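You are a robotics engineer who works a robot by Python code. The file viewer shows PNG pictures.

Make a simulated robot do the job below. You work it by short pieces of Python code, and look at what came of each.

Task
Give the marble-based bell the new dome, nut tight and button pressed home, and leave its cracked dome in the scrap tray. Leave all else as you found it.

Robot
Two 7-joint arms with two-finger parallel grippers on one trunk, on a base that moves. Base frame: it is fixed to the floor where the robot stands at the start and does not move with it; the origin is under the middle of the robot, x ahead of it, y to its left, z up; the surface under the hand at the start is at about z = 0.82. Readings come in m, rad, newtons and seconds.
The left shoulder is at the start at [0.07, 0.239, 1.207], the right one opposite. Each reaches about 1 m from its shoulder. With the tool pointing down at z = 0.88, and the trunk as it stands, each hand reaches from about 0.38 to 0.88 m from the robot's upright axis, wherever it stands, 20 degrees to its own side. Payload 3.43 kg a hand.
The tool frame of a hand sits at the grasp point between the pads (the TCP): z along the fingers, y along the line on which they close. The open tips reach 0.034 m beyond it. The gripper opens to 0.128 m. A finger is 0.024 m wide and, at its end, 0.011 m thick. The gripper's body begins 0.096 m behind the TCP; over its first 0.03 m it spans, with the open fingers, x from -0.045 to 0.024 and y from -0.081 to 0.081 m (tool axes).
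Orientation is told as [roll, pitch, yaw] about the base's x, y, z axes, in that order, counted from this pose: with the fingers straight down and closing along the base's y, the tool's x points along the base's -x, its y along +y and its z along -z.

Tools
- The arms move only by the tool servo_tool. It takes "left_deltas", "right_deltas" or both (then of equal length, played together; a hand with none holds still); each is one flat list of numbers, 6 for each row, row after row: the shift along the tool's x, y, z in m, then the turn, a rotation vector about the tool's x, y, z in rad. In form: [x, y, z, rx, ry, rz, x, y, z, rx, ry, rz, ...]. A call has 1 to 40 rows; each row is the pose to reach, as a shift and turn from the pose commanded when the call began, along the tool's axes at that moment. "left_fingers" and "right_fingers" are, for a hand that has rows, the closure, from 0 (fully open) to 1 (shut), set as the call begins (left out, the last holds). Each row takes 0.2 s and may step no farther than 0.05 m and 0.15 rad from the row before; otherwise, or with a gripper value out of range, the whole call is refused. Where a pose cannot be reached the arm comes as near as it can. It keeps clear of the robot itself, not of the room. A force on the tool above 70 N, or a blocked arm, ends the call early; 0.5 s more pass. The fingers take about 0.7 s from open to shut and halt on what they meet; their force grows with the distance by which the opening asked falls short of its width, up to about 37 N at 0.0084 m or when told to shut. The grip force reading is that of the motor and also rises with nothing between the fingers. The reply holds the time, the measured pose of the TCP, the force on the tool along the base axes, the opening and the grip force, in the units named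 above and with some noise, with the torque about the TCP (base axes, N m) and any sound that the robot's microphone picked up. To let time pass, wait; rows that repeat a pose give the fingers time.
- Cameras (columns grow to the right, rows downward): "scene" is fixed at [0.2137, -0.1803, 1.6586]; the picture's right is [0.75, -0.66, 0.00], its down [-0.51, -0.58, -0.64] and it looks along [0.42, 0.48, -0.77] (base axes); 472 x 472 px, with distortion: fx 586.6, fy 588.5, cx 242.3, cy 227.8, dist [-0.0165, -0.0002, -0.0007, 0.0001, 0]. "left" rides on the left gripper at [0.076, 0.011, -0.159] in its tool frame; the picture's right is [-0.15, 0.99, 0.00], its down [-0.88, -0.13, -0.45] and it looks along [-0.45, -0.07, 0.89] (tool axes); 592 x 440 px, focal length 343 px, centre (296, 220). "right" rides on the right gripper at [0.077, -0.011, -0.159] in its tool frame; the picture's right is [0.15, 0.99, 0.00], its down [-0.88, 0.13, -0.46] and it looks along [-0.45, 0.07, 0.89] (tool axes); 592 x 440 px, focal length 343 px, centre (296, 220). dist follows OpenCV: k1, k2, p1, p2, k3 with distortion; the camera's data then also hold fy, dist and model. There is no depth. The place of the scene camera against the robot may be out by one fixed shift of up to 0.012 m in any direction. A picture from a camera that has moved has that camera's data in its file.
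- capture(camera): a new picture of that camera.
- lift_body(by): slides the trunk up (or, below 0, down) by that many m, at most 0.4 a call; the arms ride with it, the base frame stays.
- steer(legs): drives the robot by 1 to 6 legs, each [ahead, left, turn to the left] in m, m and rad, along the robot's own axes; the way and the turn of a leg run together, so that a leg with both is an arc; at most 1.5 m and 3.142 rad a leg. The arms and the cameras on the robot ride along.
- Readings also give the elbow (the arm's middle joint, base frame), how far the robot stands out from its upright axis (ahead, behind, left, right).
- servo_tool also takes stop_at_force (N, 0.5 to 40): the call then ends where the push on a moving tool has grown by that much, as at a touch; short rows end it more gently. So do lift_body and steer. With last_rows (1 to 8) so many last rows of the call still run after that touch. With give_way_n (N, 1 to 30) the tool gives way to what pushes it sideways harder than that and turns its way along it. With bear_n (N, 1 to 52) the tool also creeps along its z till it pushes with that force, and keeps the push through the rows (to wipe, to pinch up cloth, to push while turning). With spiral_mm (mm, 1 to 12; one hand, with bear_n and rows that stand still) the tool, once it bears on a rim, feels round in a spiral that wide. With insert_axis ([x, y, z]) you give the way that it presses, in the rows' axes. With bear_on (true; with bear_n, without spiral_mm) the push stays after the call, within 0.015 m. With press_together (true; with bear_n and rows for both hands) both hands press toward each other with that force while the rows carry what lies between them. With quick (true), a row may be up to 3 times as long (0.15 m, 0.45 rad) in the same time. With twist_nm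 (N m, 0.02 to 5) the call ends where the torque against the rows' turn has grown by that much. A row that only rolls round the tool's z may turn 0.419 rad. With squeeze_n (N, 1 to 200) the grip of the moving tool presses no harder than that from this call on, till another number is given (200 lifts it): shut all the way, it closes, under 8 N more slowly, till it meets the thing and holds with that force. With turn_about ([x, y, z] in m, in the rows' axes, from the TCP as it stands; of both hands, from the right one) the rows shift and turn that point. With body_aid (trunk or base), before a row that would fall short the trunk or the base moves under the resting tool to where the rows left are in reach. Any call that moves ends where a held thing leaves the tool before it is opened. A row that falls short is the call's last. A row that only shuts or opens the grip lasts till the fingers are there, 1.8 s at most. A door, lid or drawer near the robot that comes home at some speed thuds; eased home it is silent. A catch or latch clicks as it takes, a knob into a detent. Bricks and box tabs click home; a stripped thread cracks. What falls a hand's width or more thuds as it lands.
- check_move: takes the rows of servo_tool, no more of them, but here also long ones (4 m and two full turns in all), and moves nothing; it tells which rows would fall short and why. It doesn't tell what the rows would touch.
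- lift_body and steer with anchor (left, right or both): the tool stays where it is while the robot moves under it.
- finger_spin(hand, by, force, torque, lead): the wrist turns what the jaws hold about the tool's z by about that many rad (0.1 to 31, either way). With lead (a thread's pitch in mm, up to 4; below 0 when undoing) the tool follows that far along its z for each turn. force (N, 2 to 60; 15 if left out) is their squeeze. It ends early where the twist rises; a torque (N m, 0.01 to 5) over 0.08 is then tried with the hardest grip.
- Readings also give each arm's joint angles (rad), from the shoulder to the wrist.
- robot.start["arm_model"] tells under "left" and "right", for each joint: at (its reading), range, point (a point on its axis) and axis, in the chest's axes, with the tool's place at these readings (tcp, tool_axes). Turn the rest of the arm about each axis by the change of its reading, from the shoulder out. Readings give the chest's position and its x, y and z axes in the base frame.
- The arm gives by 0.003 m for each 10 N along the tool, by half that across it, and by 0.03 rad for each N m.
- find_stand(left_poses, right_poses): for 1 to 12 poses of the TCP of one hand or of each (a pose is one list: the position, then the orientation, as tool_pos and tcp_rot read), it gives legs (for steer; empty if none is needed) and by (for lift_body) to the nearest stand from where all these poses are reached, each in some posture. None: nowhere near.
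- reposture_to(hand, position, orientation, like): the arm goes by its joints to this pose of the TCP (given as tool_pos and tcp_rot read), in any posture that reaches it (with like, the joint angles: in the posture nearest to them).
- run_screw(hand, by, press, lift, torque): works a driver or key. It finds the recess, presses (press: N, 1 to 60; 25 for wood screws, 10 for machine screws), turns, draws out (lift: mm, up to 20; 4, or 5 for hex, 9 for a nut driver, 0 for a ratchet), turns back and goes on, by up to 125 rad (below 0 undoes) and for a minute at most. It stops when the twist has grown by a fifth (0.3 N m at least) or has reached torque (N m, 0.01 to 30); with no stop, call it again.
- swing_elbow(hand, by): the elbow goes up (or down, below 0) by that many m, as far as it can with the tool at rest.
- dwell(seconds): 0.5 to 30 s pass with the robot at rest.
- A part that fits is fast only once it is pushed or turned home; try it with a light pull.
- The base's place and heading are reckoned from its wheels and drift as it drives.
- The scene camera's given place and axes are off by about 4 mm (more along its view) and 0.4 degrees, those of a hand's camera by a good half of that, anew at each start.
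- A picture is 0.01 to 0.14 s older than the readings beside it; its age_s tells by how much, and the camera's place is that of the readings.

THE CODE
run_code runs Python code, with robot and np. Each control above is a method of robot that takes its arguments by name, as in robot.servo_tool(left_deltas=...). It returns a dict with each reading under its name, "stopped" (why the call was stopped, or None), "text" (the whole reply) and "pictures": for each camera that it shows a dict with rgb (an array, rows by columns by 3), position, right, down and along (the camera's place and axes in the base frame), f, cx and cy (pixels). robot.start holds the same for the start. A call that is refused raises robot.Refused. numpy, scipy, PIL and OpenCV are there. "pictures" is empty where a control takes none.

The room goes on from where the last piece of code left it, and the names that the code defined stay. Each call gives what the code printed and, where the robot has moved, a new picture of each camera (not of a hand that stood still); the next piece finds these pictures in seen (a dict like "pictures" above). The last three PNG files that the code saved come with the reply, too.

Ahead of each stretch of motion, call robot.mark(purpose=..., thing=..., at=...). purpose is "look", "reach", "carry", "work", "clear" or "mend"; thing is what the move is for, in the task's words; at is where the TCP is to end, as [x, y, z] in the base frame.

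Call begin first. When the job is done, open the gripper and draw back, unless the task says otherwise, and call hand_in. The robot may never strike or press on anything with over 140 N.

Request:
begin()

```text
The code runs in /workdir/runs/start0.
t: 0.0
left_tool_pos: [0.5443, 0.4758, 1.0788]
left_tcp_rot: [-0.002, 0.0, 0.0]
left_wrist_force: [0.2, 0.1, 0.7]
left_wrist_torque: [-0.02, 0.0, -0.02]
left_finger_gap: 0.1278
left_finger_force: 0.0
left_joint angles: [-0.562, 2.183, 0.407, 1.78, 2.04, -1.25, 0.428]
left_elbow: [0.2327, 0.583, 1.4112]
right_tool_pos: [0.51, -0.1095, 1.1452]
right_tcp_rot: [-0.002, 0.002, -0.001]
right_wrist_force: [0.1, 0.5, -0.2]
right_wrist_torque: [0.0, 0.01, 0.02]
right_finger_gap: 0.1278
right_finger_force: 0.0
right_joint angles: [1.922, 0.557, -1.525, 1.958, -1.21, 1.667, -1.714]
right_elbow: [0.4277, -0.4373, 1.3393]
trunk travel left (down, up): [-0.687, 0.253]
robot x, y, heading: [-0.0026, -0.0, 0.004]
stands out: [0.597, 0.299, 0.67, 0.504]
chest position: [0.005, 0.0009, 1.2065]
chest axes: [[1.0, 0.0, -0.0037], [0.0, 1.0, -0.0011], [0.0037, 0.0011, 1.0]]
at 0 s; pictures: scene, right, left
```

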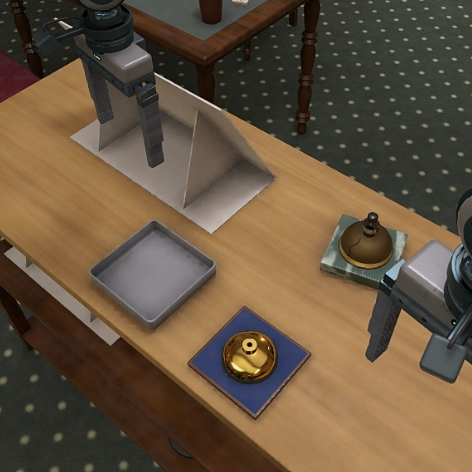

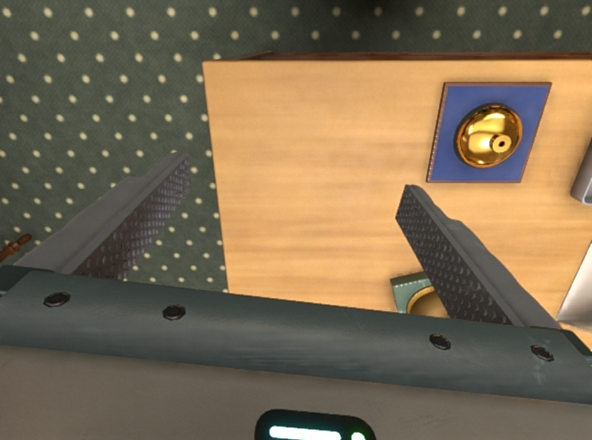

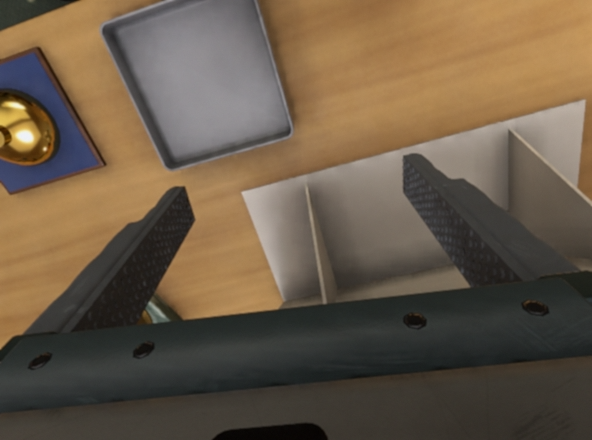

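```python
from PIL import Image
import json
print(robot.start.keys())
P=robot.start['pictures']
for k,v in P.items():
    print(k,{a:(b if a!='rgb' else b.shape) for a,b in v.items()})
def crop(p,box,s,name):
    im=Image.fromarray(p['rgb']).crop(box)
    im=im.resize((int(im.width*s),int(im.height*s)),Image.BICUBIC); im.save(name)
crop(P['scene'],(310,190,420,300),8,'a.png')
crop(P['scene'],(180,295,320,425),7,'b.png')
crop(P['right'],(410,60,570,200),6,'c.png')
print(robot.start['arm_model'])
print(robot.start['text'])
```

```text
dict_keys(['stopped', 'text', 't', 'left_tool_pos', 'left_tcp_rot', 'left_wrist_force', 'left_wrist_torque', 'left_finger_gap', 'left_finger_force', 'left_joint angles', 'left_elbow', 'right_tool_pos', 'right_tcp_rot', 'right_wrist_force', 'right_wrist_torque', 'right_finger_gap', 'right_finger_force', 'right_joint angles', 'right_elbow', 'trunk travel left (down, up)', 'robot x, y, heading', 'stands out', 'chest position', 'chest axes', 'pictures', 'arm_model'])
scene {'position': array([ 0.2137, -0.1803,  1.6586]), 'right': array([ 0.7507, -0.6606,  0.    ]), 'down': array([-0.5067, -0.5758, -0.6416]), 'along': array([ 0.4239,  0.4817, -0.767 ]), 'f': 586.6, 'cx': 242.3, 'cy': 227.8, 'fy': 588.5, 'dist': array([-0.0165, -0.0002, -0.0007,  0.0001,  0.    ]), 'model': 'radial', 'age_s': 0.111, 'rgb': (472, 472, 3)}
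right {'position': array([ 0.4364, -0.1211,  1.304 ]), 'right': array([-1.453e-01,  9.894e-01, -8.000e-04]), 'down': array([0.8815, 0.1299, 0.4538]), 'along': array([ 0.4491,  0.0653, -0.8911]), 'f': 343.0, 'cx': 296.0, 'cy': 220.0, 'age_s': 0.022, 'rgb': (440, 592, 3)}
left {'position': array([0.469 , 0.4865, 1.2358]), 'right': array([ 1.465e-01,  9.892e-01, -8.000e-04]), 'down': array([ 0.8807, -0.13  ,  0.4554]), 'along': array([ 0.4504, -0.0673, -0.8902]), 'f': 343.0, 'cx': 296.0, 'cy': 220.0, 'age_s': 0.023, 'rgb': (440, 592, 3)}
{'left': {'at': [-0.56217, 2.18411, 0.40631, 1.78093, 2.04064, -1.24983, 0.42761], 'range': [[-1.15192, 2.96706], [-0.40143, 2.56563], [-2.56563, 2.56563], [0.03491, 2.51327], [-2.86234, 2.86234], [-2.00713, 2.00713], [-3.00197, 3.00197]], 'point': [[0.0655, 0.162, 0.0008], [0.0655, 0.2381, 0.0009], [0.1047, 0.3432, 0.0637], [0.2272, 0.5808, 0.2034], [0.3366, 0.5631, 0.1842], [0.5348, 0.4732, 0.1132], [0.5352, 0.4733, 0.0582]], 'axis': [[0.0, -1.0, -0.0011], [0.8481, 0.0006, -0.5299], [-0.305, -0.8172, -0.489], [-0.0628, 0.5296, -0.8459], [-0.8658, 0.3927, 0.3102], [-0.4142, -0.9102, -0.0038], [-0.0066, -0.0012, 1.0]], 'slides': [False, False, False, False, False, False, False], 'tcp': [0.5364, 0.4735, -0.1228], 'tool_axes': [[-1.0, -0.0005, -0.0066], [-0.0005, 1.0, 0.0012], [0.0066, 0.0012, -1.0]]}, 'right': {'at': [1.92178, 0.55659, -1.52594, 1.95878, -1.20899, 1.66696, -1.71461], 'range': [[-1.15192, 2.96706], [-0.40143, 2.56563], [-2.56563, 2.56563], [0.03491, 2.51327], [-2.86234, 2.86234], [-2.00713, 2.00713], [-3.00197, 3.00197]], 'point': [[0.0655, -0.1646, 0.0004], [0.0655, -0.2407, 0.0003], [0.1678, -0.3087, 0.0382], [0.4222, -0.4395, 0.1338], [0.4675, -0.339, 0.1561], [0.5002, -0.1135, 0.1786], [0.5005, -0.1134, 0.1236]], 'axis':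 [[0.0, -1.0, -0.0011], [0.3474, 0.001, -0.9377], [0.7962, -0.5286, 0.2944], [-0.3692, -0.0391, 0.9285], [0.1425, 0.9849, 0.0981], [-0.9896, 0.1438, -0.0062], [0.0065, 0.0013, -1.0]], 'slides': [False, False, False, False, False, False, False], 'tcp': [0.5017, -0.1132, -0.0574], 'tool_axes': [[-1.0, 0.0005, -0.0065], [0.0005, 1.0, 0.0013], [0.0065, 0.0013, -1.0]]}}
t: 0.0
left_tool_pos: [0.5443, 0.4758, 1.0788]
left_tcp_rot: [-0.002, 0.0, 0.0]
left_wrist_force: [0.2, 0.1, 0.7]
left_wrist_torque: [-0.02, 0.0, -0.02]
left_finger_gap: 0.1278
left_finger_force: 0.0
left_joint angles: [-0.562, 2.183, 0.407, 1.78, 2.04, -1.25, 0.428]
left_elbow: [0.2327, 0.583, 1.4112]
right_tool_pos: [0.51, -0.1095, 1.1452]
right_tcp_rot: [-0.002, 0.002, -0.001]
right_wrist_force: [0.1, 0.5, -0.2]
right_wrist_torque: [0.0, 0.01, 0.02]
right_finger_gap: 0.1278
right_finger_force: 0.0
right_joint angles: [1.922, 0.557, -1.525, 1.958, -1.21, 1.667, -1.714]
right_elbow: [0.4277, -0.4373, 1.3393]
trunk travel left (down, up): [-0.687, 0.253]
robot x, y, heading: [-0.0026, -0.0, 0.004]
stands out: [0.597, 0.299, 0.67, 0.504]
chest position: [0.005, 0.0009, 1.2065]
chest axes: [[1.0, 0.0, -0.0037], [0.0, 1.0, -0.0011], [0.0037, 0.0011, 1.0]]
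at 0 s; pictures: a.png, b.png, c.png
```

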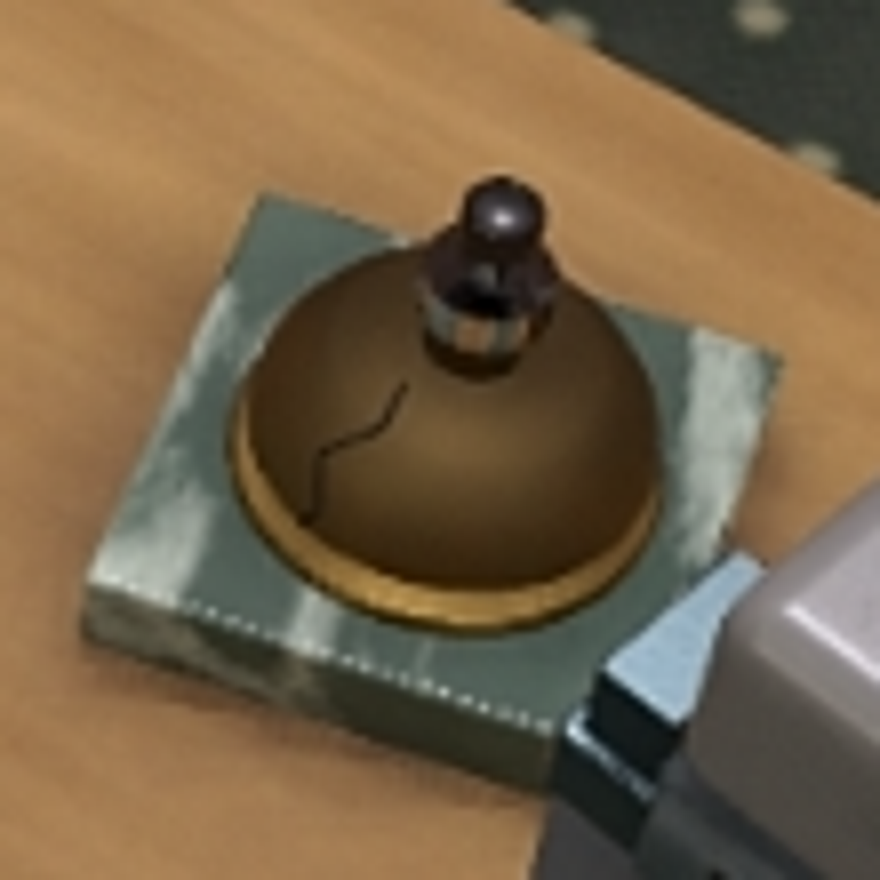

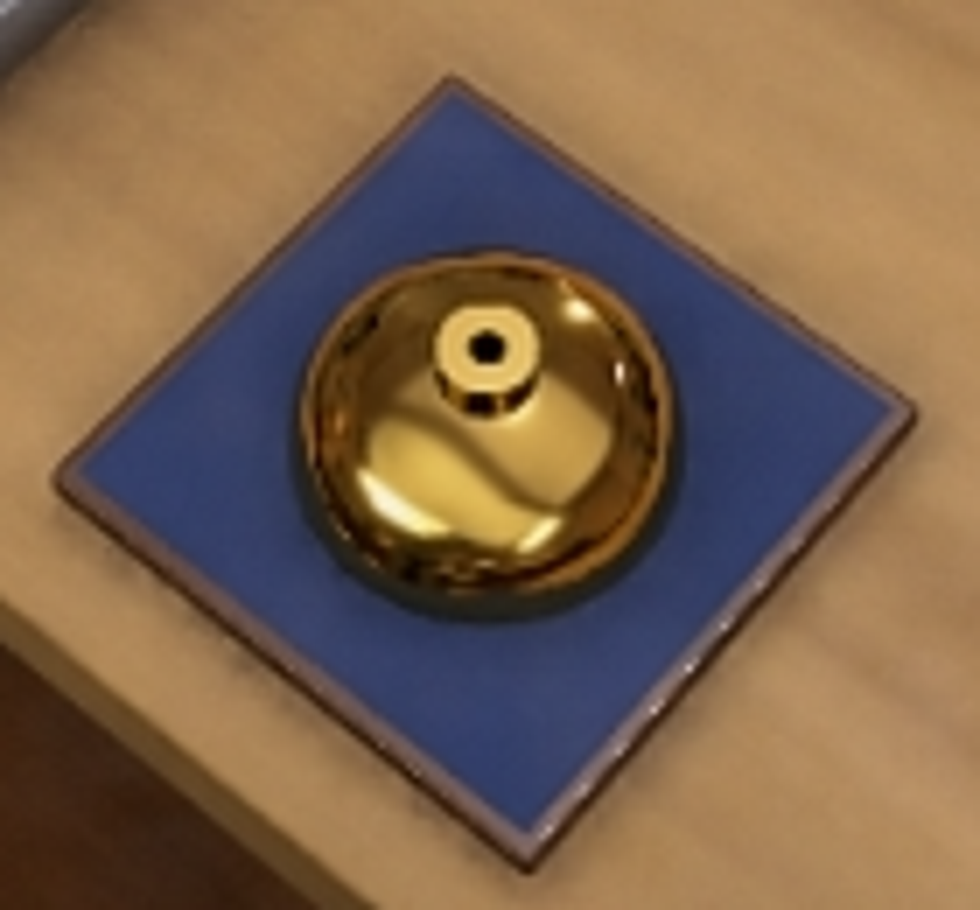

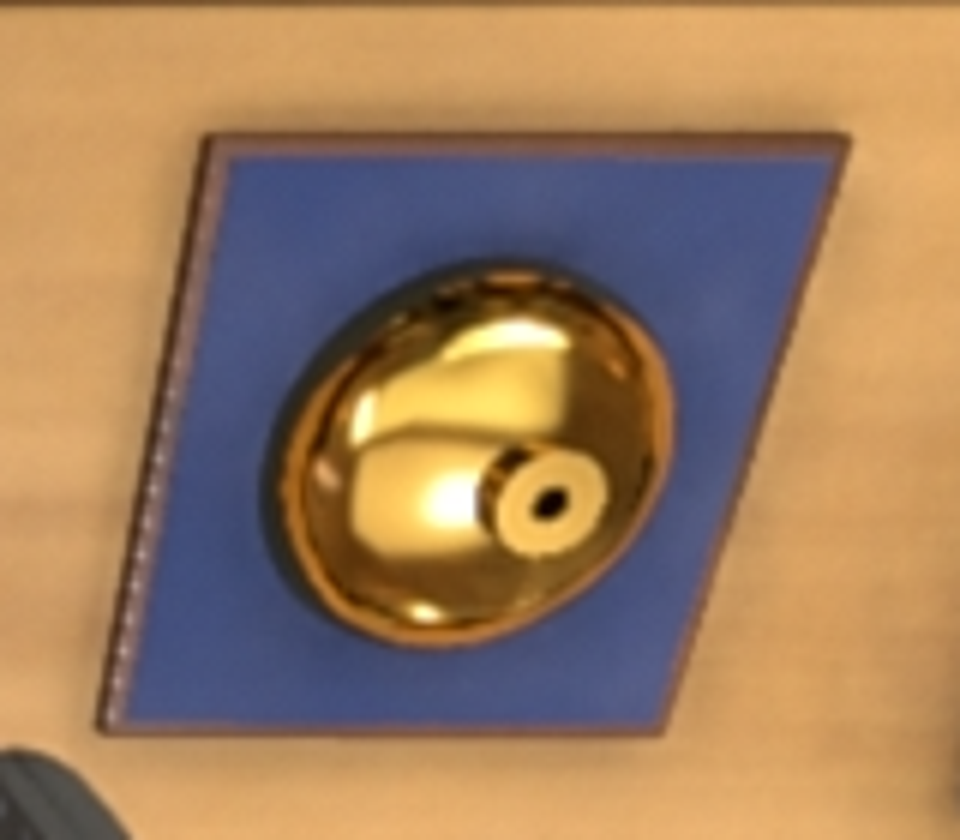

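```python
import cv2
from scipy.spatial.transform import Rotation as Rot
def ray(p,u,v):
    fy=p.get('fy',p['f'])
    x=(u-p['cx'])/p['f']; y=(v-p['cy'])/fy
    if 'dist' in p and p['dist'] is not None:
        K=np.array([[p['f'],0,p['cx']],[0,fy,p['cy']],[0,0,1]])
        x,y=cv2.undistortPoints(np.array([[[u,v]]],float),K,np.array(p['dist'],float))[0,0]
    d=np.array(p['along'])+x*np.array(p['right'])+y*np.array(p['down'])
    return np.array(p['position'],float),d/np.linalg.norm(d)
def onz(p,u,v,z):
    o,d=ray(p,u,v); return o+d*(z-o[2])/d[2]
def proj(p,X):
    X=np.atleast_2d(X)-np.array(p['position'])
    zz=X@np.array(p['along']); x=X@np.array(p['right'])/zz; y=X@np.array(p['down'])/zz
    if 'dist' in p and p['dist'] is not None:
        k1,k2,p1,p2,k3=p['dist']; r2=x*x+y*y; c=1+k1*r2+k2*r2**2
        x,y=x*c+2*p1*x*y+p2*(r2+2*x*x), y*c+p1*(r2+2*y*y)+2*p2*x*y
    return np.stack([p['cx']+p['f']*x,p['cy']+p.get('fy',p['f'])*y],1)
def tri(*obs):
    A=np.zeros((3,3));b=np.zeros(3);rs=[]
    for p,u,v in obs:
        o,d=ray(p,u,v);M=np.eye(3)-np.outer(d,d);A+=M;b+=M@o;rs.append((o,M))
    X=np.linalg.solve(A,b)
    return X,[float(np.linalg.norm(M@(X-o))) for o,M in rs]
np.set_printoptions(precision=4,suppress=True)
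S,R0,L0=P['scene'],P['right'],P['left']
def cp(box,s,x,y): return box[0]+x/s-0.5, box[1]+y/s-0.5
bs=(180,295);br=(410,60)
print('hole',tri((S,*cp(bs,7,487,347)),(R0,*cp(br,6,550,502))))
for nm,a,b in [('c1',(450,75),(667,735)),('c2',(918,405),(103,733)),('c3',(528,862),(208,135)),('c4',(53,475),(852,135))]:
    print(nm,tri((S,*cp(bs,7,*a)),(R0,*cp(br,6,*b))))
crop(S,(0,0,472,472),2.5,'a.png')
crop(L0,(0,0,330,220),3.5,'b.png')
crop(R0,(370,250,470,330),8,'c.png')
```

```text
hole (array([0.4993, 0.1286, 0.9018]), [0.00513147864580273, 0.005131478645802809])
c1 (array([0.5502, 0.1966, 0.871 ]), [0.0044969639987771995, 0.004496963998777325])
c2 (array([0.5643, 0.0656, 0.8841]), [0.004713342899620243, 0.004713342899620211])
c3 (array([0.4472, 0.0603, 0.8462]), [0.006435913866579682, 0.00643591386657977])
c4 (array([0.4271, 0.1883, 0.8525]), [0.0059383812867014, 0.005938381286701349])
at 0 s; pictures: a.png, b.png, c.png
```

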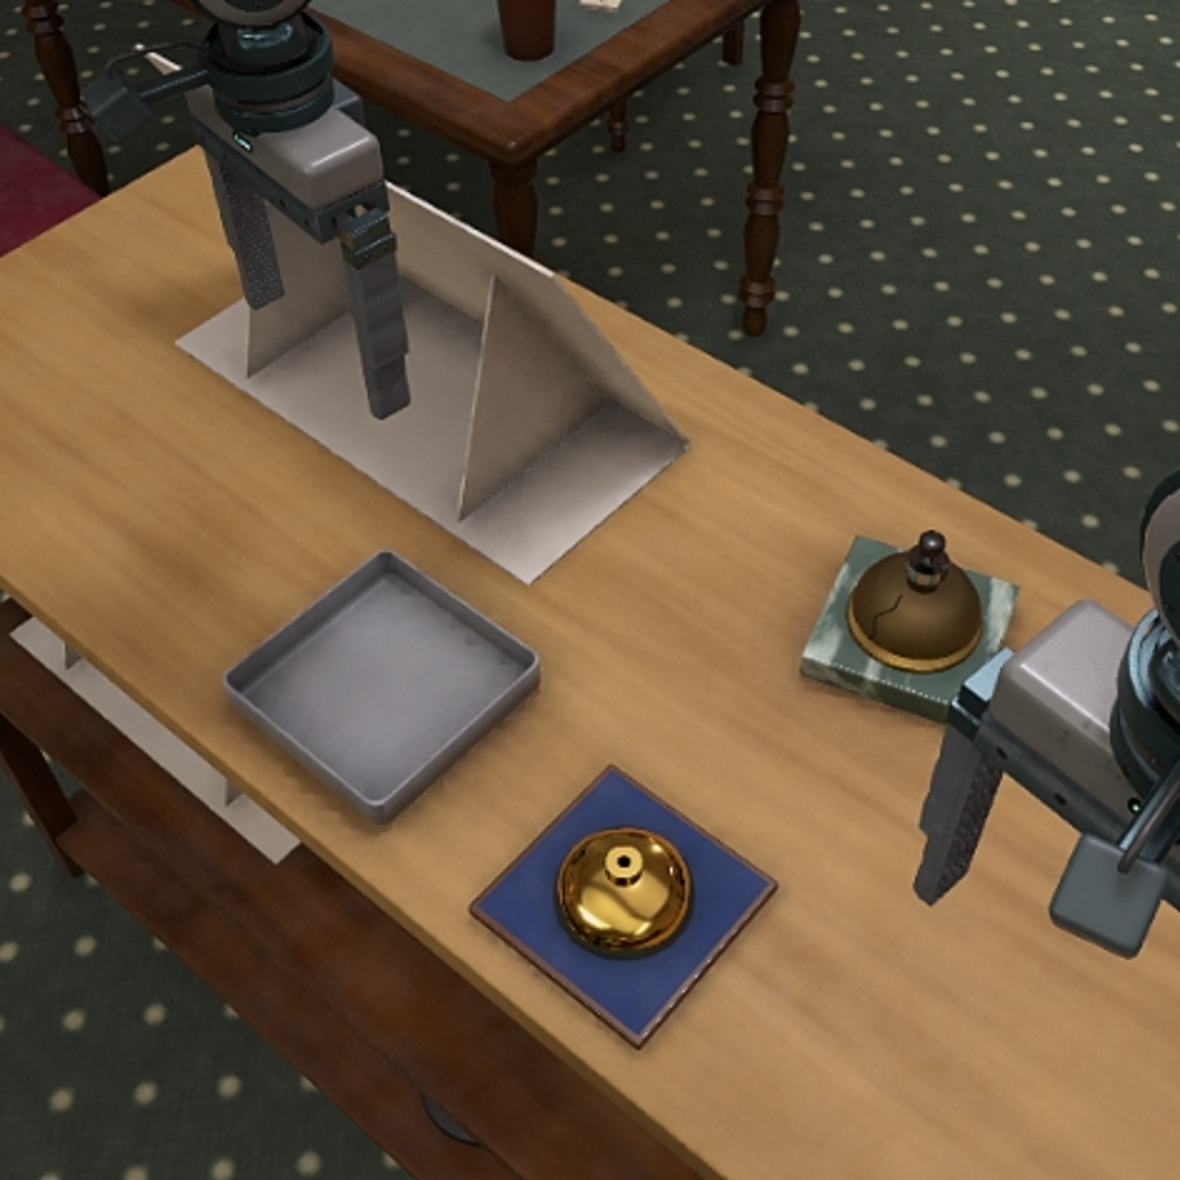

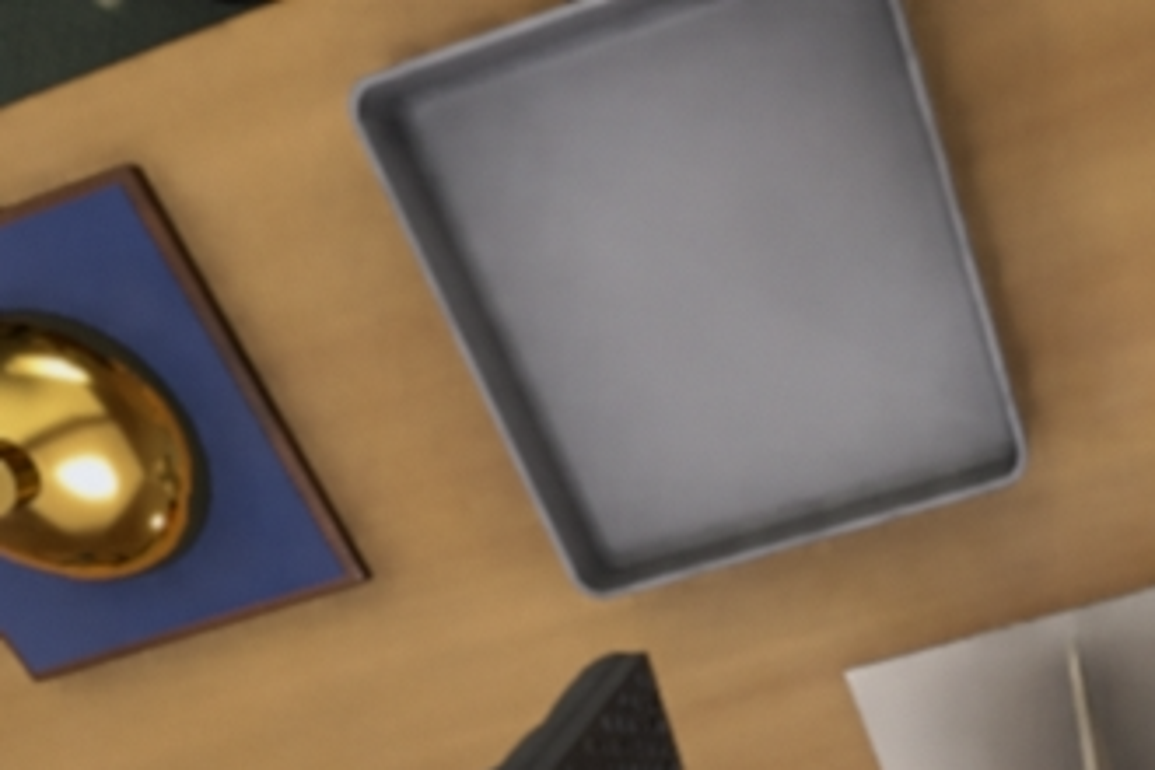

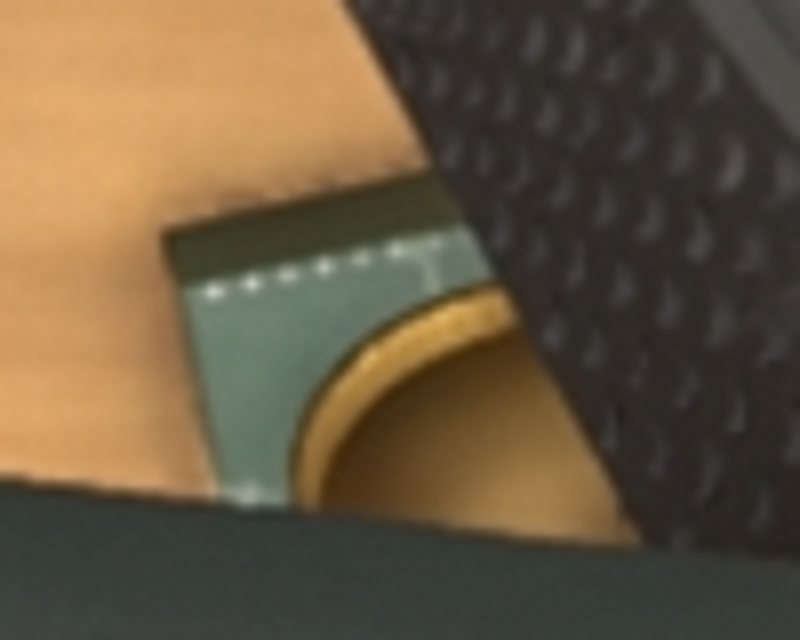

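```python
bl=(0,0)
pts={}
for nm,a,b,c in [('c1',(450,75),(667,735),(369,577)),('c2',(918,405),(103,733),(35,680)),('c4',(53,475),(852,135),(133,166))]:
    X,e=tri((L0,*cp(bl,3.5,*c)),(R0,*cp(br,6,*b)))
    print(nm,X,e,'scene on z',onz(S,*cp(bs,7,*a),X[2]))
# finger tips in scene for calibration
ba=(310,190)
for z in (0.82,0.84):
    print(z,[onz(S,*cp(ba,8,*q),z) for q in [(85,640),(88,580),(265,195),(783,350),(555,790)]])
print(onz(R0,*cp((370,250),8,163,233),0.82), onz(R0,*cp((370,250),8,185,290),0.84))
for z in (0.88,0.9,0.92,0.94):
    print(z,onz(S,*cp(ba,8,503,215),z))
for q in [(385,551),(540,660),(378,810),(222,683)]:
    print('tray',onz(S,*cp((0,0),2.5,*q),0.845))
for q in [(352,92),(592,600),(1027,472)]:
    print('trayL',onz(L0,*cp((0,0),3.5,*q),0.845))
```

```text
c1 [0.5656 0.2329 0.8268] [0.0006523504536962908, 0.0006523504536962689] scene on z [0.5645 0.2146 0.8268]
c2 [0.5851 0.0954 0.8269] [0.0007533719824042964, 0.0007533719824044281] scene on z [0.5859 0.08   0.8269]
c4 [0.4305 0.2128 0.8257] [0.0002486708390621428, 0.00024867083906211914] scene on z [0.4298 0.1953 0.8257]
0.82 [array([0.717 , 0.1842, 0.82  ]), array([0.7293, 0.1952, 0.82  ]), array([0.8432, 0.2461, 0.82  ]), array([0.8979, 0.1345, 0.82  ]), array([0.7641, 0.09  , 0.82  ])]
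0.84 [array([0.705 , 0.1755, 0.84  ]), array([0.717 , 0.1862, 0.84  ]), array([0.8281, 0.2359, 0.84  ]), array([0.8816, 0.127 , 0.84  ]), array([0.751 , 0.0835, 0.84  ])]
[0.7695 0.092  0.82  ] [0.7693 0.0917 0.84  ]
0.88 [0.8331 0.177  0.88  ]
0.9 [0.8172 0.1678 0.9   ]
0.92 [0.8013 0.1587 0.92  ]
0.94 [0.7854 0.1495 0.94  ]
tray [0.5538 0.4521 0.845 ]
tray [0.576  0.3012 0.845 ]
tray [0.4229 0.2783 0.845 ]
tray [0.4009 0.4292 0.845 ]
trayL [0.4241 0.2962 0.845 ]
trayL [0.5795 0.3163 0.845 ]
trayL [0.5582 0.4695 0.845 ]
at 0 s; pictures: none, as the robot has not moved
```

```python
from scipy.spatial.transform import Slerp
from scipy.interpolate import CubicSpline, PchipInterpolator
RD=np.diag([-1.,1,-1])
def Rm(rpy): return Rot.from_euler('xyz',rpy).as_matrix()@RD
last=dict(robot.start)
LOG=[]
def upd(r):
    global last
    for k,v in r.items(): last[k]=v
    LOG.append(r); return r
def pose(h): return np.array(last[h+'_tool_pos'],float),Rm(last[h+'_tcp_rot'])
def rows_for(p0,R0_,ps,Rs):
    out=[]
    for p,R in zip(ps,Rs):
        out+=list(R0_.T@(p-p0))+list(Rot.from_matrix(R0_.T@R).as_rotvec())
    return [float(x) for x in out]
def dense(p0,wps,blend=0.04):
    pts=[np.array(p0,float)]+[np.array(w,float) for w in wps]
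    out=[pts[0]]
    for i in range(1,len(pts)-1):
        a,b,c=pts[i-1],pts[i],pts[i+1]
        la,lc=np.linalg.norm(a-b),np.linalg.norm(c-b)
        s=b+(a-b)/la*min(blend,la*0.5); e=b+(c-b)/lc*min(blend,lc*0.5)
        for t in np.linspace(0,1,12): out.append((1-t)**2*s+2*t*(1-t)*b+t*t*e)
    out.append(pts[-1]); out=np.array(out)
    s=np.r_[0,np.cumsum(np.linalg.norm(np.diff(out,axis=0),axis=1))]
    return out,s
def nrows(h,wps,rpy,step=0.04,blend=0.04):
    p0,R=pose(h); d,s=dense(p0,wps,blend)
    ang=0 if rpy is None else Rot.from_matrix(R.T@Rm(rpy)).magnitude()
    return int(max(2,np.ceil(1.5*s[-1]/step),np.ceil(1.5*ang/0.135)))
def plan(h,wps,rpy=None,n=None,step=0.04,blend=0.04):
    p0,R=pose(h); d,s=dense(p0,wps,blend)
    n=n or nrows(h,wps,rpy,step,blend)
    t=np.arange(1,n+1)/n; e=3*t*t-2*t**3
    ps=np.stack([np.interp(e*s[-1],s,d[:,k]) for k in range(3)],1)
    R1=R if rpy is None else Rm(rpy)
    Rs=Slerp([0,1],Rot.from_matrix([R,R1]))(np.clip(e,0,1)).as_matrix()
    return rows_for(p0,R,ps,Rs)
def clos(gap): return float(np.clip(1-gap/0.128,0,1))
def show(r,hs=('left','right')):
    print('t',r.get('t'),'stopped',r['stopped'])
    for h in hs:
        print(' ',h,*[f"{k}={r.get(h+'_'+k)}" for k in ('tool_pos','tcp_rot','wrist_force','wrist_torque','finger_gap','finger_force')])
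    for k in r:
        if k not in robot.start: print('  ',k,r[k])
C=np.array([0.799,0.172])
rpyR=[np.radians(50),0,np.radians(-20)]
RR=Rm(rpyR)
az=np.radians(-110.6)
Pc=np.r_[C+0.071*np.array([np.cos(az),np.sin(az)]),0.84]
tcpR=Pc-0.034*RR[:,2]+0.011*RR[:,1]
preR=tcpR+np.array([-0.004,-0.011,0.03])
hovL=np.array([0.795,0.174,1.02])
n=max(nrows('left',[[0.62,0.27,1.075],hovL],[0,0,0],blend=0.1),nrows('right',[preR],rpyR))
ld=plan('left',[[0.62,0.27,1.075],hovL],[0,0,0],n,blend=0.1); rd=plan('right',[[0.70,0.0,1.0],preR],rpyR,n,blend=0.1)
print(n,tcpR,preR)
print(robot.check_move(left_deltas=ld,right_deltas=rd)['text'])
print(robot.check_move(left_deltas=plan('left',[[0.8,0.172,0.91]],[0,0,0]))['text'])
for q in [(530,583),(690,445),(176,343)]: print('sign',onz(S,*cp((0,0),2.5,*q),0.82)+[0,0.017,0])
for z in (0.95,1.0,1.05): print(onz(S,*cp((0,0),2.5,553,275),z)+[0,0.017,0])
```

```text
16 [0.7675 0.0877 0.8703] [0.7635 0.0767 0.9003]
left hand would fall short: row 10, 11, 12, 13, 14, 15, 16 (row 10: joint 1, 2 at its end (1 is at the shoulder); short by 0.006 m and 0.0 rad; another posture of the arm reaches the last pose; with body_aid the robot looks for a place from which the rows are in reach)
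left hand would fall short: row 10, 11, 12, 13, 14, 15, 16, 17 (row 10: joint 1, 2 at its end (1 is at the shoulder); short by 0.018 m and 0.0 rad; another posture of the arm reaches the last pose; with body_aid the robot looks for a place from which the rows are in reach)
sign [0.6266 0.3922 0.82  ]
sign [0.8139 0.4178 0.82  ]
sign [0.5672 0.7982 0.82  ]
[0.767  0.5273 0.95  ]
[0.7279 0.4786 1.    ]
[0.6889 0.4299 1.05  ]
at 0 s; pictures: scene
```

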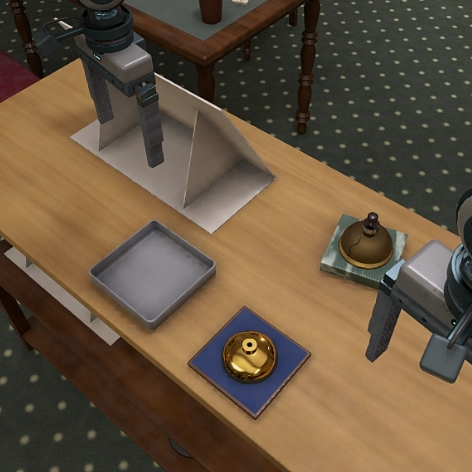

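```python
from scipy.optimize import least_squares
AM=robot.start['arm_model']
def fk(h,q,full=False):
    m=AM[h]; Rr=np.eye(3); t=np.zeros(3); pts=[]
    for i in range(7):
        p=np.array(m['point'][i]); a=np.array(m['axis'][i]); a=a/np.linalg.norm(a)
        pts.append(Rr@p+t)
        Ri=Rot.from_rotvec(a*(q[i]-m['at'][i])).as_matrix()
        t=Rr@(p-Ri@p)+t; Rr=Rr@Ri
    Cx=np.array(last['chest axes']).T; c=np.array(last['chest position'])
    P=Cx@(Rr@np.array(m['tcp'])+t)+c; Rt=Cx@Rr@np.array(m['tool_axes']).T
    if full: return P,Rt,[Cx@x+c for x in pts]
    return P,Rt
def ik(h,p,R,q0,w=0.002):
    rg=np.array(AM[h]['range'])
    def f(q):
        P,Rt=fk(h,q); return np.r_[P-p,0.3*Rot.from_matrix(R.T@Rt).as_rotvec(),w*(q-q0)]
    s=least_squares(f,np.clip(q0,rg[:,0]+.06,rg[:,1]-.06),bounds=(rg[:,0]+.05,rg[:,1]-.05))
    return s.x,np.linalg.norm(s.fun[:6])
qL=np.array(last['left_joint angles'])
print(fk('left',qL)[0])
rng=np.random.default_rng(0); rg=np.array(AM['left']['range'])
sols=[]
tgt=np.array([0.77,0.18,1.05])
for i in range(120):
    q,e=ik('left',tgt,RD,rng.uniform(rg[:,0],rg[:,1]),w=0.0005)
    if e<1e-3: sols.append(q)
sols.sort(key=lambda q:np.linalg.norm(q-qL))
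for q in sols[:50]:
    path=[fk('left',qL+(q-qL)*t) for t in np.linspace(0,1,21)]
    ps=np.array([p for p,_ in path]); 
    print(np.round(q,2),'d %.2f'%np.linalg.norm(q-qL),'elbow',np.round(fk('left',q,True)[2][3],2),'len %.2f minz %.2f tilt %.0f'%(np.linalg.norm(np.diff(ps,axis=0),axis=1).sum(),ps[:,2].min(),max(np.degrees(np.arccos(-R[2,2])) for _,R in path)))
print(robot.find_stand(left_poses=[[0.8,0.172,0.91,0,0,0],[0.508,0.154,0.89,0,0,0],[0.49,0.383,0.89,0,0,0]],right_poses=[list(map(float,tcpR))+list(map(float,rpyR))])['text'])
```

```text
[0.5412 0.4747 1.0814]
code5:33: RuntimeWarning: invalid value encountered in arccos
  print(np.round(q,2),'d %.2f'%np.linalg.norm(q-qL),'elbow',np.round(fk('left',q,True)[2][3],2),'len %.2f minz %.2f tilt %.0f'%(np.linalg.norm(np.diff(ps,axis=0),axis=1).sum(),ps[:,2].min(),max(np.degrees(np.arccos(-R[2,2])) for _,R in path)))
[ 1.44  0.28 -0.97  0.98  1.13 -1.96  0.58] d 3.40 elbow [0.49 0.33 1.17] len 0.97 minz 0.86 tilt nan
[ 1.44  0.28 -0.97  0.98  1.13 -1.96  0.58] d 3.40 elbow [0.49 0.33 1.17] len 0.97 minz 0.86 tilt nan
[ 1.44  0.28 -0.97  0.98  1.13 -1.96  0.58] d 3.40 elbow [0.49 0.33 1.17] len 0.97 minz 0.86 tilt nan
[ 1.44  0.28 -0.97  0.98  1.13 -1.96  0.58] d 3.40 elbow [0.49 0.33 1.17] len 0.97 minz 0.86 tilt nan
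[ 1.44  0.28 -0.97  0.98  1.13 -1.96  0.58] d 3.40 elbow [0.49 0.33 1.17] len 0.97 minz 0.86 tilt nan
[ 1.44  0.28 -0.97  0.98  1.13 -1.96  0.58] d 3.40 elbow [0.49 0.33 1.17] len 0.97 minz 0.86 tilt nan
[ 1.44  0.28 -0.97  0.98  1.13 -1.96  0.58] d 3.40 elbow [0.49 0.33 1.17] len 0.97 minz 0.86 tilt nan
[ 1.44  0.28 -0.97  0.98  1.13 -1.96  0.58] d 3.40 elbow [0.49 0.33 1.17] len 0.97 minz 0.86 tilt nan
[ 1.44  0.28 -0.97  0.98  1.13 -1.96  0.58] d 3.40 elbow [0.49 0.33 1.17] len 0.97 minz 0.86 tilt nan
[ 1.44  0.28 -0.97  0.98  1.13 -1.96  0.58] d 3.40 elbow [0.49 0.33 1.17] len 0.97 minz 0.86 tilt nan
[ 1.44  0.28 -0.97  0.98  1.13 -1.96  0.58] d 3.40 elbow [0.49 0.33 1.17] len 0.97 minz 0.86 tilt nan
[ 1.44  0.28 -0.97  0.98  1.13 -1.96  0.58] d 3.40 elbow [0.49 0.33 1.17] len 0.97 minz 0.86 tilt nan
[ 1.44  0.28 -0.97  0.98  1.13 -1.96  0.58] d 3.40 elbow [0.49 0.33 1.17] len 0.97 minz 0.86 tilt nan
[ 1.44  0.28 -0.97  0.98  1.13 -1.96  0.58] d 3.40 elbow [0.49 0.33 1.17] len 0.97 minz 0.86 tilt nan
[ 1.44  0.28 -0.97  0.98  1.13 -1.96  0.58] d 3.40 elbow [0.49 0.33 1.17] len 0.97 minz 0.86 tilt nan
[ 1.44  0.28 -0.97  0.98  1.13 -1.96  0.58] d 3.40 elbow [0.49 0.33 1.17] len 0.97 minz 0.86 tilt nan
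[ 1.6   0.34 -1.38  0.98  1.48 -1.76  0.64] d 3.54 elbow [0.48 0.35 1.23] len 0.95 minz 0.85 tilt nan
[ 1.7   0.35 -1.6   0.98  1.66 -1.65  0.64] d 3.67 elbow [0.48 0.35 1.26] len 0.94 minz 0.85 tilt nan
[ 1.75  0.34 -1.72  0.98  1.76 -1.59  0.63] d 3.76 elbow [0.48 0.35 1.27] len 0.94 minz 0.84 tilt nan
[ 1.78  0.34 -1.82  0.98  1.83 -1.54  0.62] d 3.83 elbow [0.48 0.35 1.29] len 0.94 minz 0.84 tilt nan
[ 1.79  0.33 -1.83  0.98  1.85 -1.53  0.62] d 3.84 elbow [0.48 0.35 1.29] len 0.94 minz 0.84 tilt nan
[ 1.83  0.32 -1.92  0.98  1.92 -1.49  0.6 ] d 3.92 elbow [0.48 0.35 1.3 ] len 0.95 minz 0.84 tilt nan
[ 1.86  0.31 -1.99  0.98  1.98 -1.46  0.59] d 3.97 elbow [0.47 0.34 1.31] len 0.95 minz 0.83 tilt nan
[ 1.88  0.3  -2.05  0.98  2.03 -1.43  0.58] d 4.02 elbow [0.47 0.34 1.32] len 0.95 minz 0.83 tilt nan
[ 1.88  0.3  -2.06  0.98  2.04 -1.42  0.58] d 4.04 elbow [0.47 0.34 1.32] len 0.95 minz 0.83 tilt nan
[ 2.02  0.19 -2.47  0.98  2.42 -1.26  0.44] d 4.43 elbow [0.46 0.3  1.37] len 0.99 minz 0.81 tilt nan
[ 2.03 -0.35  2.52  0.98  0.75  1.27  2.86] d 5.67 elbow [0.45 0.11 1.36] len 2.97 minz 0.80 tilt nan
[ 2.03 -0.35  2.52  0.98  0.75  1.27  2.86] d 5.67 elbow [0.45 0.11 1.36] len 2.97 minz 0.80 tilt nan
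[ 2.03 -0.35  2.52  0.98  0.75  1.27  2.86] d 5.67 elbow [0.45 0.11 1.36] len 2.97 minz 0.80 tilt nan
[ 2.03 -0.35  2.52  0.98  0.75  1.27  2.86] d 5.67 elbow [0.45 0.11 1.36] len 2.97 minz 0.80 tilt nan
[ 2.03 -0.35  2.52  0.98  0.75  1.27  2.86] d 5.67 elbow [0.45 0.11 1.36] len 2.97 minz 0.80 tilt nan
[ 2.03 -0.35  2.52  0.98  0.75  1.27  2.86] d 5.67 elbow [0.45 0.11 1.36] len 2.97 minz 0.80 tilt nan
[ 2.03 -0.35  2.52  0.98  0.75  1.27  2.86] d 5.67 elbow [0.45 0.11 1.36] len 2.97 minz 0.80 tilt nan
[ 2.03 -0.35  2.52  0.98  0.75  1.27  2.86] d 5.67 elbow [0.45 0.11 1.36] len 2.97 minz 0.80 tilt nan
[ 2.03 -0.35  2.52  0.98  0.75  1.27  2.86] d 5.67 elbow [0.45 0.11 1.36] len 2.97 minz 0.80 tilt nan
[ 2.03 -0.35  2.52  0.98  0.75  1.27  2.86] d 5.67 elbow [0.45 0.11 1.36] len 2.97 minz 0.80 tilt nan
[ 2.03 -0.35  2.52  0.98  0.75  1.27  2.86] d 5.67 elbow [0.45 0.11 1.36] len 2.97 minz 0.80 tilt nan
[ 2.03 -0.35  2.52  0.98  0.75  1.27  2.86] d 5.67 elbow [0.45 0.11 1.36] len 2.97 minz 0.80 tilt nan
[ 2.03 -0.35  2.52  0.98  0.75  1.27  2.86] d 5.67 elbow [0.45 0.11 1.36] len 2.97 minz 0.80 tilt nan
[ 2.03 -0.35  2.52  0.98  0.75  1.27  2.86] d 5.67 elbow [0.45 0.11 1.36] len 2.97 minz 0.80 tilt nan
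[ 2.03 -0.35  2.52  0.98  0.75  1.27  2.86] d 5.67 elbow [0.45 0.11 1.36] len 2.97 minz 0.80 tilt nan
[ 2.03 -0.35  2.52  0.98  0.75  1.27  2.86] d 5.67 elbow [0.45 0.11 1.36] len 2.97 minz 0.80 tilt nan
[ 2.03 -0.35  2.52  0.98  0.75  1.27  2.86] d 5.67 elbow [0.45 0.11 1.36] len 2.97 minz 0.80 tilt nan
[ 2.03 -0.35  2.52  0.98 -2.39 -1.27 -0.28] d 6.20 elbow [0.45 0.11 1.36] len 2.57 minz 0.76 tilt nan
[ 2.03 -0.35  2.52  0.98 -2.39 -1.27 -0.28] d 6.20 elbow [0.45 0.11 1.36] len 2.57 minz 0.76 tilt nan
[ 2.03 -0.35  2.52  0.98 -2.39 -1.27 -0.28] d 6.20 elbow [0.45 0.11 1.36] len 2.57 minz 0.76 tilt nan
[ 2.03 -0.35  2.52  0.98 -2.39 -1.27 -0.28] d 6.20 elbow [0.45 0.11 1.36] len 2.57 minz 0.76 tilt nan
[ 2.03 -0.35  2.52  0.98 -2.39 -1.27 -0.28] d 6.20 elbow [0.45 0.11 1.36] len 2.57 minz 0.76 tilt nan
[ 2.03 -0.35  2.52  0.98 -2.39 -1.27 -0.28] d 6.20 elbow [0.45 0.11 1.36] len 2.57 minz 0.76 tilt nan
[ 1.77  0.34 -1.78  0.98 -1.34  1.56 -2.52] d 6.50 elbow [0.48 0.35 1.28] len 1.10 minz 1.00 tilt nan
legs: [[0.075, 0.0, 0.0]]
by: 0.0
at 0 s; pictures: scene
```

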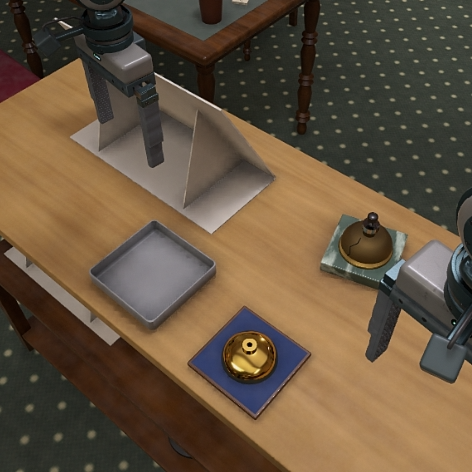

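```python
qR=np.array(last['right_joint angles'])
def tobase(p,R,b):
    Rz=Rot.from_euler('z',-b[2]).as_matrix(); return Rz@(np.array(p)-[b[0],b[1],0]),Rz@R
def follow(h,q,targets,b):
    out=[]
    for p,R in targets:
        p,R=tobase(p,R,b); p0,R0_=fk(h,q)
        sl=Slerp([0,1],Rot.from_matrix([R0_,R]))
        for t in np.linspace(0,1,7)[1:]:
            q,e=ik(h,p0+(p-p0)*t,sl(t).as_matrix(),q)
        out.append((np.round(q,2),round(e,4),np.round(Rot.from_euler('z',b[2]).apply(fk(h,q,True)[2][3])+[b[0],b[1],0],2)))
    return out
for b in [(0.06,0,-0.15),(0.06,0,-0.25),(0.07,-0.05,-0.15),(0.04,0,-0.3)]:
    print(b)
    for o in follow('left',qL,[([.8,.172,1.03],RD),([.8,.172,.91],RD),([.49,.383,.9],RD),([.508,.154,.9],RD),([.8,.172,1.0],RD)],b): print('  L',*o)
    for o in follow('right',qR,[(tcpR,RR)],b): print('  R',*o)
print([onz(R0,u,v,0.82) for u,v in [(203,62),(590,58)]])
```

```text
(0.06, 0, -0.15)
  L [-1.1   2.52  0.92  1.46  2.   -1.24  0.8 ] 0.0233 [0.53 0.4  1.35]
  L [-1.1   2.52  0.66  1.6   1.99 -0.88  0.83] 0.0615 [0.53 0.41 1.35]
  L [-0.48  1.96 -0.03  2.34  1.45 -0.95  1.05] 0.0 [0.33 0.6  1.34]
  L [-1.07  2.52  0.65  2.37  1.43 -0.87  1.76] 0.0 [0.52 0.41 1.36]
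  L [-1.1   2.52  0.85  1.5   2.   -1.15  0.8 ] 0.0301 [0.53 0.4  1.35]
  R [ 1.2   0.14 -1.46  1.25 -1.6   0.68 -2.01] 0.0 [ 0.49 -0.34  1.06]
(0.06, 0, -0.25)
  L [-0.98  2.52  0.66  1.46  2.15 -1.16  0.74] 0.0 [0.55 0.36 1.38]
  L [-1.1   2.52  0.56  1.53  2.08 -0.89  0.79] 0.018 [0.57 0.36 1.34]
  L [-0.29  2.11 -0.43  2.39  1.42 -0.69  1.09] 0.0 [0.36 0.56 1.4 ]
  L [-0.95  2.5   0.44  2.45  1.35 -0.75  1.86] 0.0 [0.54 0.38 1.39]
  L [-1.04  2.5   0.7   1.47  2.09 -1.13  0.77] 0.0 [0.56 0.37 1.36]
  R [ 1.19 -0.   -1.44  1.12 -1.55  0.72 -2.13] 0.0 [ 0.46 -0.32  1.05]
(0.07, -0.05, -0.15)
  L [-1.07  2.52  0.81  1.41  2.07 -1.24  0.69] 0.0 [0.53 0.36 1.36]
  L [-1.1   2.52  0.6   1.55  2.05 -0.89  0.73] 0.0335 [0.54 0.36 1.34]
  L [-0.3   2.06 -0.35  2.29  1.51 -0.77  0.89] 0.0 [0.32 0.54 1.38]
  L [-0.94  2.48  0.43  2.42  1.37 -0.75  1.71] 0.0 [0.51 0.38 1.39]
  L [-1.1   2.52  0.79  1.42  2.05 -1.18  0.7 ] 0.0007 [0.54 0.36 1.35]
  R [ 1.21  0.06 -1.49  1.23 -1.67  0.66 -1.91] 0.0 [ 0.5  -0.35  1.06]
(0.04, 0, -0.3)
  L [-0.95  2.51  0.56  1.42  2.21 -1.13  0.68] 0.0 [0.54 0.35 1.39]
  L [-1.1   2.52  0.49  1.46  2.16 -0.89  0.71] 0.0086 [0.56 0.34 1.34]
  L [-0.3   2.19 -0.52  2.35  1.46 -0.56  1.07] 0.0 [0.38 0.52 1.42]
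  L [-0.89  2.5   0.33  2.42  1.37 -0.67  1.82] 0.0 [0.53 0.36 1.4 ]
  L [-1.02  2.47  0.62  1.43  2.13 -1.12  0.72] 0.0 [0.55 0.36 1.37]
  R [ 1.19 -0.12 -1.4   0.93 -1.47  0.78 -2.3 ] 0.0 [ 0.44 -0.28  1.05]
[array([ 0.4727, -0.2367,  0.82  ]), array([0.3962, 0.2517, 0.82  ])]
at 0 s; pictures: none, as the robot has not moved
```

```python
for b in [(0.025,0.15,0.3),(0.03,0.10,0.33)]:
  for yaw in (0.3,-0.7,1.3):
    print(b,yaw); Ry=Rm([0,0,yaw])
    for o in follow('right',qR,[([.8,.172,1.03],Ry),([.8,.172,.91],Ry),([.49,.383,.9],Ry),([.508,.154,.9],Ry),([.68,.05,.86],Ry)],b): print('  R',*o)
for z in (1.0,1.05,1.08,1.1):
    a=onz(S,*cp((0,0),2.5,553,275),z)+[0,0.017,0]; b_=onz(S,*cp((0,0),2.5,148,52),z)+[0,0.017,0]; print(a,b_,np.linalg.norm(a-b_))
crop(R0,(180,0,592,80),3,'a.png')
```

```text
(0.025, 0.15, 0.3) 0.3
  R [ 1.7   0.45 -1.65  1.15 -1.46  1.6  -2.45] 0.0 [ 0.59 -0.09  1.25]
  R [ 1.54  0.45 -1.69  1.15 -1.54  1.43 -2.45] 0.0 [ 0.59 -0.09  1.19]
  R [ 1.53  0.1  -1.71  1.72 -1.63  1.43 -1.51] 0.0 [0.58 0.06 1.18]
  R [ 1.55  0.64 -1.77  2.21 -1.71  1.41 -1.56] 0.0 [ 0.58 -0.17  1.19]
  R [ 1.52  0.83 -1.8   1.77 -1.66  1.32 -2.19] 0.0 [ 0.55 -0.25  1.18]
(0.025, 0.15, 0.3) -0.7
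  R [ 1.73  0.45 -1.71  1.15 -1.41  1.56 -1.45] 0.0 [ 0.59 -0.09  1.26]
  R [ 1.57  0.45 -1.76  1.15 -1.49  1.4  -1.45] 0.0 [ 0.59 -0.09  1.2 ]
  R [ 1.57  0.09 -1.77  1.72 -1.6   1.38 -0.51] 0.0 [0.58 0.06 1.2 ]
  R [ 1.61  0.63 -1.84  2.21 -1.69  1.35 -0.56] 0.0 [ 0.58 -0.17  1.21]
  R [ 1.57  0.82 -1.88  1.77 -1.63  1.27 -1.18] 0.0 [ 0.55 -0.25  1.2 ]
(0.025, 0.15, 0.3) 1.3
  R [ 1.75  0.54 -1.73  1.53 -1.57  1.48 -2.95] 0.0936 [ 0.58 -0.13  1.27]
  R [ 1.75  0.48 -2.08  1.52 -1.57  1.13 -2.95] 0.0841 [ 0.59 -0.11  1.26]
  R [ 1.73  0.04 -1.95  1.72 -1.46  1.18 -2.52] 0.0 [0.57 0.08 1.26]
  R [ 1.81  0.56 -2.1   2.21 -1.64  1.13 -2.53] 0.0 [ 0.58 -0.14  1.28]
  R [ 1.93  0.64 -2.46  1.88 -1.57  0.86 -2.95] 0.0341 [ 0.56 -0.19  1.31]
(0.03, 0.1, 0.33) 0.3
  R [ 1.69  0.4  -1.65  1.11 -1.45  1.59 -2.4 ] 0.0 [ 0.6  -0.1   1.25]
  R [ 1.54  0.4  -1.7   1.11 -1.53  1.43 -2.4 ] 0.0 [ 0.6  -0.1   1.19]
  R [ 1.53  0.02 -1.71  1.6  -1.62  1.43 -1.53] 0.0 [0.57 0.06 1.18]
  R [ 1.56  0.55 -1.77  2.15 -1.69  1.4  -1.5 ] 0.0 [ 0.6  -0.17  1.2 ]
  R [ 1.52  0.77 -1.8   1.77 -1.66  1.32 -2.1 ] 0.0 [ 0.57 -0.26  1.18]
(0.03, 0.1, 0.33) -0.7
  R [ 1.72  0.39 -1.71  1.11 -1.41  1.56 -1.41] 0.0 [ 0.6  -0.1   1.26]
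  R [ 1.57  0.39 -1.76  1.11 -1.49  1.4  -1.4 ] 0.0 [ 0.6 -0.1  1.2]
  R [ 1.57  0.01 -1.77  1.6  -1.57  1.37 -0.53] 0.0 [0.57 0.06 1.2 ]
  R [ 1.62  0.54 -1.84  2.15 -1.68  1.34 -0.49] 0.0 [ 0.6  -0.16  1.22]
  R [ 1.58  0.76 -1.88  1.77 -1.63  1.27 -1.1 ] 0.0 [ 0.58 -0.26  1.2 ]
(0.03, 0.1, 0.33) 1.3
  R [ 1.72  0.49 -1.68  1.47 -1.57  1.51 -2.95] 0.0839 [ 0.6  -0.14  1.26]
  R [ 1.7   0.44 -1.99  1.46 -1.57  1.19 -2.95] 0.0762 [ 0.6  -0.12  1.25]
  R [ 1.67 -0.02 -1.89  1.6  -1.47  1.25 -2.53] 0.0 [0.57 0.07 1.24]
  R [ 1.75  0.49 -2.01  2.15 -1.63  1.19 -2.47] 0.0 [ 0.6  -0.15  1.26]
  R [ 1.82  0.66 -2.26  1.84 -1.57  1.01 -2.95] 0.0221 [ 0.58 -0.22  1.27]
[0.7279 0.4786 1.    ] [0.6616 0.9253 1.    ] 0.45154842813612384
[0.6889 0.4299 1.05  ] [0.6276 0.8426 1.05  ] 0.4172674967562179
[0.6655 0.4006 1.08  ] [0.6072 0.793  1.08  ] 0.396698937928274
[0.6498 0.3811 1.1   ] [0.5936 0.76   1.1   ] 0.3829865653763116
at 0 s; pictures: a.png
```

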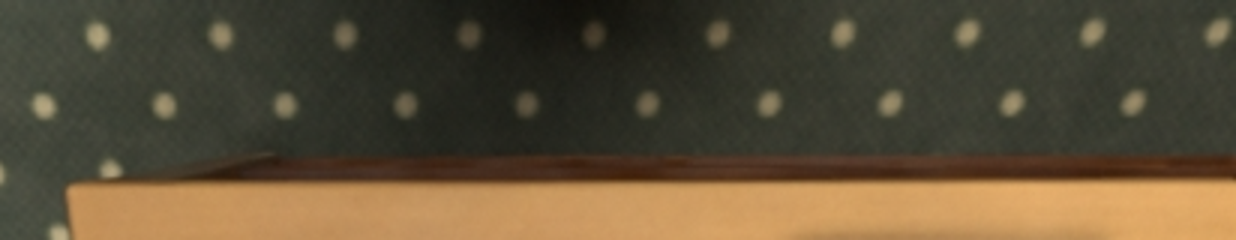

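```python
robot.mark(purpose="reach",thing="the bell's button",at=[0.55,0.176,1.145])
r=upd(robot.steer(legs=[[0.049,0.1245,0.3]]))
print(r['text'])
```

```text
t: 2.2
left_tool_pos: [0.4106, 0.7443, 1.0794]
left_tcp_rot: [-0.002, 0.001, 0.297]
left_wrist_force: [0.4, 0.7, -0.9]
left_wrist_torque: [-0.01, 0.03, -0.01]
left_finger_gap: 0.1278
left_finger_force: 0.1
left_joint angles: [-0.564, 2.185, 0.407, 1.78, 2.042, -1.251, 0.426]
left_elbow: [0.0826, 0.7575, 1.4104]
right_tool_pos: [0.5506, 0.1727, 1.1459]
right_tcp_rot: [-0.002, 0.001, 0.296]
right_wrist_force: [-0.8, -0.5, -0.2]
right_wrist_torque: [0.02, 0.02, 0.01]
right_finger_gap: 0.1278
right_finger_force: 0.0
right_joint angles: [1.922, 0.557, -1.525, 1.958, -1.208, 1.669, -1.714]
right_elbow: [0.5625, -0.1642, 1.3386]
trunk travel left (down, up): [-0.687, 0.253]
robot x, y, heading: [0.0317, 0.1294, 0.294]
stands out: [0.597, 0.299, 0.668, 0.505]
chest position: [0.034, 0.1336, 1.207]
chest axes: [[0.9566, 0.2915, -0.0036], [-0.2915, 0.9566, -0.0004], [0.0033, 0.0014, 1.0]]
at 2 s; pictures: scene, right, left
```

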